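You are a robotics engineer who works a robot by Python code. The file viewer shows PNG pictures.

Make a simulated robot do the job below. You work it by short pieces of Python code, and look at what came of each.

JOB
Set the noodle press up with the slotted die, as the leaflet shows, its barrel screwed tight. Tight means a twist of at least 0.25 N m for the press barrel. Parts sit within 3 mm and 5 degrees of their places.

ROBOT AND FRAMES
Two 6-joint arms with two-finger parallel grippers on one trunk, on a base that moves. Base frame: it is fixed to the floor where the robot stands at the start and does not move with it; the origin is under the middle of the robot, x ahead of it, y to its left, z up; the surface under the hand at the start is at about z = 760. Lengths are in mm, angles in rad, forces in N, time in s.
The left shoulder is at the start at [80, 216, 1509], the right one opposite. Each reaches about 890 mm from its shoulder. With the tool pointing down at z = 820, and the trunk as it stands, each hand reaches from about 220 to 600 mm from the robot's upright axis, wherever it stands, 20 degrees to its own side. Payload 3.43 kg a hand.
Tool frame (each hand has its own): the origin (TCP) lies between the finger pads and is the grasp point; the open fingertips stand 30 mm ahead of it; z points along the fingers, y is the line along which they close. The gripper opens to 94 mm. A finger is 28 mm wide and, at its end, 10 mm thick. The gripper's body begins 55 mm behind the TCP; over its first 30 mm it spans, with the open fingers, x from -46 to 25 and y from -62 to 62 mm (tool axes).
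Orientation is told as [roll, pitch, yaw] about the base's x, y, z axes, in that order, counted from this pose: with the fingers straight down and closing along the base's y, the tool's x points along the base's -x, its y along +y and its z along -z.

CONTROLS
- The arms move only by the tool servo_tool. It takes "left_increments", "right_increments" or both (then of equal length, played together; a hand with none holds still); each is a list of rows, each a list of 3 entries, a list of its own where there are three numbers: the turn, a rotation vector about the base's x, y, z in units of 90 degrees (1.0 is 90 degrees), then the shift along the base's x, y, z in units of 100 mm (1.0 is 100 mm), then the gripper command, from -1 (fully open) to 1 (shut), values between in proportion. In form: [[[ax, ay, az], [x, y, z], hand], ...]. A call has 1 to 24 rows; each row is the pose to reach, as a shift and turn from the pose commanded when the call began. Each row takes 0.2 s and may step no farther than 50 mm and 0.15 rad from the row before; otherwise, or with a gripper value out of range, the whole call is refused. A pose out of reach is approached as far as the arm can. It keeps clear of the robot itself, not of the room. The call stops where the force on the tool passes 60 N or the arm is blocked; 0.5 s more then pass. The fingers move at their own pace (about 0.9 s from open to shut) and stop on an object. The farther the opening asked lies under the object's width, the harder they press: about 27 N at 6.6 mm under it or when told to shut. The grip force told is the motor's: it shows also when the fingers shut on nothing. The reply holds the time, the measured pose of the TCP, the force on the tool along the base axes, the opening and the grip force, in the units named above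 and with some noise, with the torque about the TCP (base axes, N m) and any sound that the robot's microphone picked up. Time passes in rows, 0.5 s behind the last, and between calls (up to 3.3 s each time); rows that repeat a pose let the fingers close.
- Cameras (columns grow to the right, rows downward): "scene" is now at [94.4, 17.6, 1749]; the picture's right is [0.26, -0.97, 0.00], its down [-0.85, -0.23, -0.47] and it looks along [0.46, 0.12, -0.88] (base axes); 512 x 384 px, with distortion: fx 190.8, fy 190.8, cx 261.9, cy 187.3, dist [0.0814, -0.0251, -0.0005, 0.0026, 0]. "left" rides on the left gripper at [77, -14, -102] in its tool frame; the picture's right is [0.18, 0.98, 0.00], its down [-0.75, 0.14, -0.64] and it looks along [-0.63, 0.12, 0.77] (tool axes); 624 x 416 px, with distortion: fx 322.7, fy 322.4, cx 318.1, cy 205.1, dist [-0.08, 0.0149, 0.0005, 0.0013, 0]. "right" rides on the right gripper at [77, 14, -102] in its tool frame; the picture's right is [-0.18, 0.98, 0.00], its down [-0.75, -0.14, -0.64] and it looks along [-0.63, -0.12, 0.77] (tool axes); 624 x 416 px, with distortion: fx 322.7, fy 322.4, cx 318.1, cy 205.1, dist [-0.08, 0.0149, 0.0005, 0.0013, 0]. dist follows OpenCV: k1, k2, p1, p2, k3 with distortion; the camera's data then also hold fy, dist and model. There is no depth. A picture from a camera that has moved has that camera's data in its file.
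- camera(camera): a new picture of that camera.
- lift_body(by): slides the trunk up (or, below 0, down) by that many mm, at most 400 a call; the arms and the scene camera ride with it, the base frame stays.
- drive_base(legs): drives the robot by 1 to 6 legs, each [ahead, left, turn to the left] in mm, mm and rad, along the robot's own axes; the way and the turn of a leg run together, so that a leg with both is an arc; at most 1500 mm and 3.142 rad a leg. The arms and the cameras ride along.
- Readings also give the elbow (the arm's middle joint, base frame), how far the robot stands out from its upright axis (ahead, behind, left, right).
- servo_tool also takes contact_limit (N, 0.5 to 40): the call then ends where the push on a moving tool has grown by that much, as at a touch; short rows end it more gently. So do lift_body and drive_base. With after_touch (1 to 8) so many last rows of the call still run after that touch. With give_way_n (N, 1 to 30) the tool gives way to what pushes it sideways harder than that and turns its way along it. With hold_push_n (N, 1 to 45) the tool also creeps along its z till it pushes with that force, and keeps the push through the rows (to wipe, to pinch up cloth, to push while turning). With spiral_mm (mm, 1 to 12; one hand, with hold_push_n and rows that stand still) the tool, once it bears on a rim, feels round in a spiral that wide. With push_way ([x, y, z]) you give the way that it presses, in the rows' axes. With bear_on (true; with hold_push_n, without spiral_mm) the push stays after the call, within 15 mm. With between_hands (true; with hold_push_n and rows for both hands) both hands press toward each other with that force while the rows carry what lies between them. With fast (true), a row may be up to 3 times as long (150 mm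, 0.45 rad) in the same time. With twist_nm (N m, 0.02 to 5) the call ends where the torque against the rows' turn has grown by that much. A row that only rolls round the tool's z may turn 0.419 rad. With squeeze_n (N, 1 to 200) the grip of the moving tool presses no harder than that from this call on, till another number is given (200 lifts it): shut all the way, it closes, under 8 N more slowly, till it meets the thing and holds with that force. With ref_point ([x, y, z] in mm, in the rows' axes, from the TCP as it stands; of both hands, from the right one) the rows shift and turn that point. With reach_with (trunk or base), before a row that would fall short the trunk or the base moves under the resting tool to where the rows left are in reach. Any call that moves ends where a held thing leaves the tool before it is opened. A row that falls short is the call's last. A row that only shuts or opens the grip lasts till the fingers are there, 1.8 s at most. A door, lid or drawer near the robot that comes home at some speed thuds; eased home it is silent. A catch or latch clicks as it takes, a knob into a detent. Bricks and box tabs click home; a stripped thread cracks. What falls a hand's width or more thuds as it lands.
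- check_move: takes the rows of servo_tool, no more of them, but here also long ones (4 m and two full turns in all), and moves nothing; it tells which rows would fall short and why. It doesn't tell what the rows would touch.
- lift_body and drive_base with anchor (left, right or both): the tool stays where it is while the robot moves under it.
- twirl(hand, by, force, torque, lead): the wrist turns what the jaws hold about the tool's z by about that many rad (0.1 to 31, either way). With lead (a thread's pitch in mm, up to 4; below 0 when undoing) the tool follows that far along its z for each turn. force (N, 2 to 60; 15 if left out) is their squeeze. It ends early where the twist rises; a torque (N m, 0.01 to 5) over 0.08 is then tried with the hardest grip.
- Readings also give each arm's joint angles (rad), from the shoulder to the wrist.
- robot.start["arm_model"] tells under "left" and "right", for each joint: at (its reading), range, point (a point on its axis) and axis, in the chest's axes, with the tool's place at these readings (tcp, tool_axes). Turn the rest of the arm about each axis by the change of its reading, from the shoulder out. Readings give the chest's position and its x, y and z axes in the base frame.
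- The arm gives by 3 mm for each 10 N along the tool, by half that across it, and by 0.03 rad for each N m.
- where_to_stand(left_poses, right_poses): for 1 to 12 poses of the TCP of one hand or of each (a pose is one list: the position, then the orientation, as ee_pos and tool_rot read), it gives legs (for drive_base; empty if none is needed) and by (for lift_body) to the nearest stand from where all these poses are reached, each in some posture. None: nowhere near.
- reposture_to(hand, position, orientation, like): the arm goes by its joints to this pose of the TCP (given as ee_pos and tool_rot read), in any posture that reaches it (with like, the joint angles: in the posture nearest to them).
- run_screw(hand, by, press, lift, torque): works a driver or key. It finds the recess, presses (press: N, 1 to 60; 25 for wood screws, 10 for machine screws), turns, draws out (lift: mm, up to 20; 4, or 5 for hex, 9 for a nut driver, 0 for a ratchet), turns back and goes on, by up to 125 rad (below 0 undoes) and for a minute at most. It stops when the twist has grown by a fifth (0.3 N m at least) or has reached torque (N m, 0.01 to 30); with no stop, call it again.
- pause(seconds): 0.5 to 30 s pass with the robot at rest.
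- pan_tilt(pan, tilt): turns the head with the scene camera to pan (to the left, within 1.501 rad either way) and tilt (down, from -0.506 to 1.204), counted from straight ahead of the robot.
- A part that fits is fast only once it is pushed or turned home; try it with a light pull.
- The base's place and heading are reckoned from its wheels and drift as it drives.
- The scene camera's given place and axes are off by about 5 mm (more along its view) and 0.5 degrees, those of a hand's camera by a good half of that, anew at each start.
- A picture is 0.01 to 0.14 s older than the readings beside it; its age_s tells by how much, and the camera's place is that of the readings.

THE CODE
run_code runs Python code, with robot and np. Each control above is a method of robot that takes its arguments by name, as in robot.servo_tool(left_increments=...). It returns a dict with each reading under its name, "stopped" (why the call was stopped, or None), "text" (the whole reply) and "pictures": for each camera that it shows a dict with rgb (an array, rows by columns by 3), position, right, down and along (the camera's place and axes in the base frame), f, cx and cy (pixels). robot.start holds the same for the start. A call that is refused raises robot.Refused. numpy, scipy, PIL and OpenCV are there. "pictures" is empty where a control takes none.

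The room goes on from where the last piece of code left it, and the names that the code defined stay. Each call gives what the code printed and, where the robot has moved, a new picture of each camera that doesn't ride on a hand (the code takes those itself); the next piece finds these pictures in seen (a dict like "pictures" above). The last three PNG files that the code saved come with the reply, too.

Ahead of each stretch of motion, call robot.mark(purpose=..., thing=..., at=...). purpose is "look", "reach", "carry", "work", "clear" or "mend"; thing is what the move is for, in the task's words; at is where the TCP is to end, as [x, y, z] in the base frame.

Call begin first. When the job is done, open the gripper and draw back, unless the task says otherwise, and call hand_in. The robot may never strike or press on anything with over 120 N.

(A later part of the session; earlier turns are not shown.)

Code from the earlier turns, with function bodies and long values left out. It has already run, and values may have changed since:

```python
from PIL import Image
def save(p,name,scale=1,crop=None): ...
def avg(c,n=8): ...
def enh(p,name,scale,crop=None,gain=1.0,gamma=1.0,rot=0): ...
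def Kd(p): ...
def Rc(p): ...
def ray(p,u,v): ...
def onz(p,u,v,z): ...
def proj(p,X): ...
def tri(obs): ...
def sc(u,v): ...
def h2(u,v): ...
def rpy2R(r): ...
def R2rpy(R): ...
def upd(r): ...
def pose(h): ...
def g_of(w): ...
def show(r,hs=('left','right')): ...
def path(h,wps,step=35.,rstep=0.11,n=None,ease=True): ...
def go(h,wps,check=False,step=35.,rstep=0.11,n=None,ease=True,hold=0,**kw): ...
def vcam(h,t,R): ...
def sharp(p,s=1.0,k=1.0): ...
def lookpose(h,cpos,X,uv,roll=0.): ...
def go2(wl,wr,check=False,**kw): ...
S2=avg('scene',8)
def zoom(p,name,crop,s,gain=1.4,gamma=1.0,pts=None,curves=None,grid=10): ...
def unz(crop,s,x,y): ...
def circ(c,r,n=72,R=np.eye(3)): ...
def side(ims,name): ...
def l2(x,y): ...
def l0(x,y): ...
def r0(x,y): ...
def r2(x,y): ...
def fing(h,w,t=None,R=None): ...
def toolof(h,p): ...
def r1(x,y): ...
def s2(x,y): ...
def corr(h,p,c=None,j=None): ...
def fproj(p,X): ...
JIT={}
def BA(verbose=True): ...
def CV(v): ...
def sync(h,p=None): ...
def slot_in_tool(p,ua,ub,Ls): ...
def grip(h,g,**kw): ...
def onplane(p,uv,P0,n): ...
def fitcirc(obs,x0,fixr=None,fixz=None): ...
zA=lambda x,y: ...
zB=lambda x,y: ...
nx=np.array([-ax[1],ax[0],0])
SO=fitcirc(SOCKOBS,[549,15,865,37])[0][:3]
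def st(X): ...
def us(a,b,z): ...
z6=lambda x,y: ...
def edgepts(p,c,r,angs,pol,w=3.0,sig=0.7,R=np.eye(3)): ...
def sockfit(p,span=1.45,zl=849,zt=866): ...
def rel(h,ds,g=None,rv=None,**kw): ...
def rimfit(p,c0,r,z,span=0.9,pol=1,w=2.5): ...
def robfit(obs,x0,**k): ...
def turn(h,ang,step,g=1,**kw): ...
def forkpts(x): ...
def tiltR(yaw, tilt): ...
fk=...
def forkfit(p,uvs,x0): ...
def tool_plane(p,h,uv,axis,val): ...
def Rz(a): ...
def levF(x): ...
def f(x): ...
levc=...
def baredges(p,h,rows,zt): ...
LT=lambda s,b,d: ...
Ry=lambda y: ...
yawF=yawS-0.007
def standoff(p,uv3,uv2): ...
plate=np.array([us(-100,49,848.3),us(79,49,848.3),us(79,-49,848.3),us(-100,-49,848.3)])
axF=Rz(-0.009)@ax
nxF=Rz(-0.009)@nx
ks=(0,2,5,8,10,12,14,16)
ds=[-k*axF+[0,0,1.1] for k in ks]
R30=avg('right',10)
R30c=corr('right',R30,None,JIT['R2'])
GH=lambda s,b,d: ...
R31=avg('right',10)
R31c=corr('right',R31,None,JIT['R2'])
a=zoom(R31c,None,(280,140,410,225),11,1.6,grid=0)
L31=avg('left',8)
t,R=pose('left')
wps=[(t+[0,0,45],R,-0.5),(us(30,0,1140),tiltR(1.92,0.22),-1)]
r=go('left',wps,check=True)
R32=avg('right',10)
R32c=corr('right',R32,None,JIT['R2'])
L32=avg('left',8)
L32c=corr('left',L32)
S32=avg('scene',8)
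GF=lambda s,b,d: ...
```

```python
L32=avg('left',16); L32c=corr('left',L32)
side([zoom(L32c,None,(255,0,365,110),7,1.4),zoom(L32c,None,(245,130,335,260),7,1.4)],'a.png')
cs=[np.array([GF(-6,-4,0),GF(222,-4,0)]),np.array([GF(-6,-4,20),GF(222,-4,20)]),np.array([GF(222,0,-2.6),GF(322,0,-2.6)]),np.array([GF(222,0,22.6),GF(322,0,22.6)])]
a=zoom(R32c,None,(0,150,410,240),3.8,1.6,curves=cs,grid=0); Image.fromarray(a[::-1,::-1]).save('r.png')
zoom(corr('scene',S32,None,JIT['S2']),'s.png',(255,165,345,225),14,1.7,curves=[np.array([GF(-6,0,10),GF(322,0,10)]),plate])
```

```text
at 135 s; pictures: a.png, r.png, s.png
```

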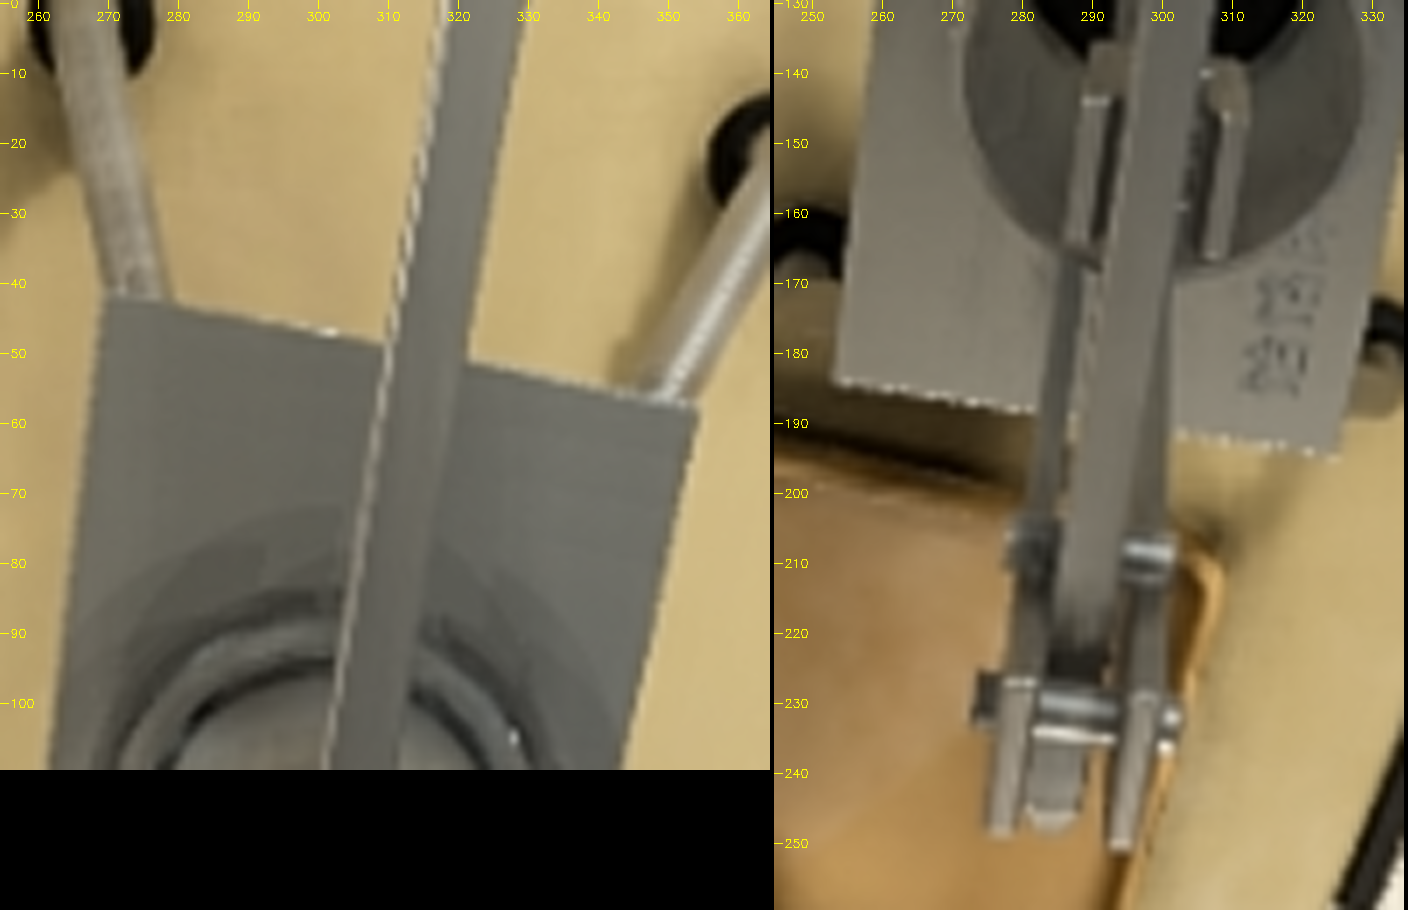

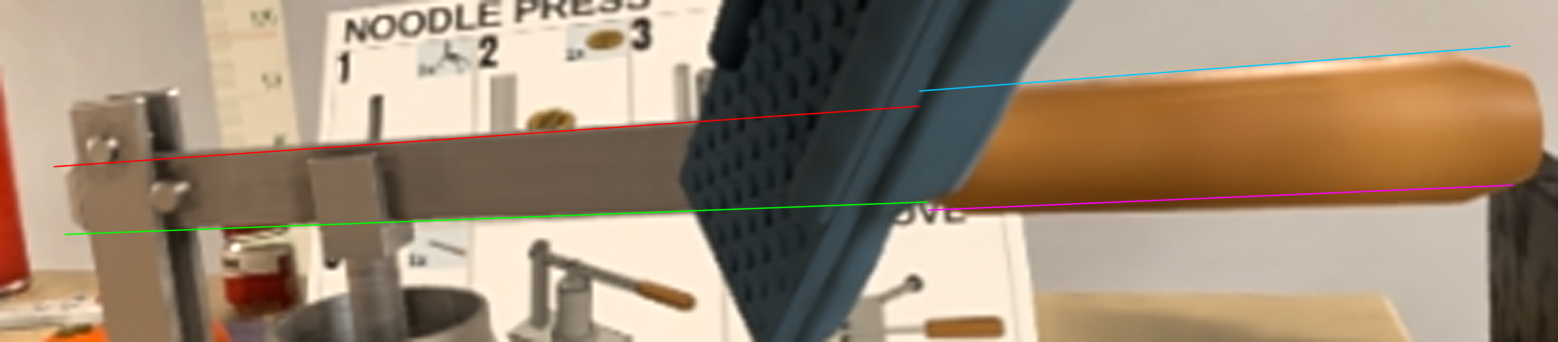

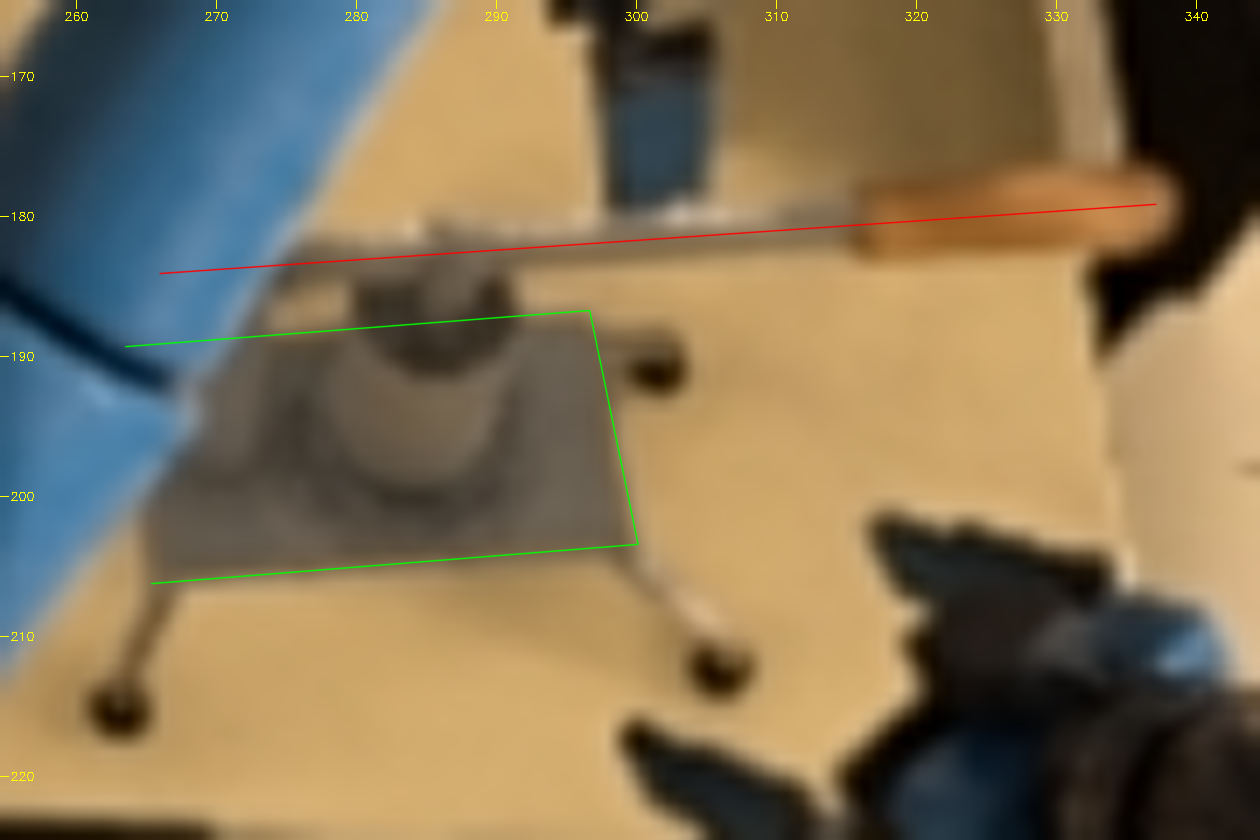

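```python
zl=lambda x,y:unz((255,0),7,x,y); zr=lambda x,y:unz((245,130),7,x-774,y)
C={k:onz(L32c,*uv,848.3) for k,uv in dict(c3=zl(104,293),c2=zl(699,403),c4=zr(833,382),c1=zr(1338,459)).items()}
m1=(C['c3']+C['c2'])/2; m0=(C['c4']+C['c1'])/2; u=(m1-m0); u/=np.linalg.norm(u); v=np.array([-u[1],u[0],0])
print('widths',np.linalg.norm(C['c3']-C['c2']),np.linalg.norm(C['c4']-C['c1']),np.linalg.norm(m1-m0))
loc=lambda X:np.array([(X-m1)@u+80,(X-m1)@v]).round(2)
mid=lambda a,b,z:(onz(L32c,*a,z)+onz(L32c,*b,z))/2
print('post top slot',loc(mid(zr(1031,700),zr(1134,712),1017)))
print('fork',loc(mid(zr(1082,98),zr(1249,120),996.5)))
for a,b in [(zl(441,10),zl(525,22)),(zl(390,350),zl(467,362)),(zl(328,750),zl(398,762)),(zr(1070,440),zr(1135,450)),(zr(1029,795),zr(1081,802))]:
    print('lever',loc(mid(a,b,999)),np.linalg.norm(onz(L32c,*a,999)-onz(L32c,*b,999)).round(1))
print('barrel top',loc(mid(zr(961,45),zr(1367,70),953.7)))
```

```text
widths 98.9090044561532 100.13878575963969 179.90865179495177
post top slot [-60.15   0.37]
fork [9.55 1.38]
lever [113.61   2.5 ] 8.3
lever [82.    2.09] 8.0
lever [40.62  1.81] 7.8
lever [-33.37   2.38] 8.1
lever [-86.45   1.08] 7.0
barrel top [3.78 0.8 ]
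at 135 s; pictures: none, as the robot has not moved
```

Request:
hand_in()

```text
Handed in.
```

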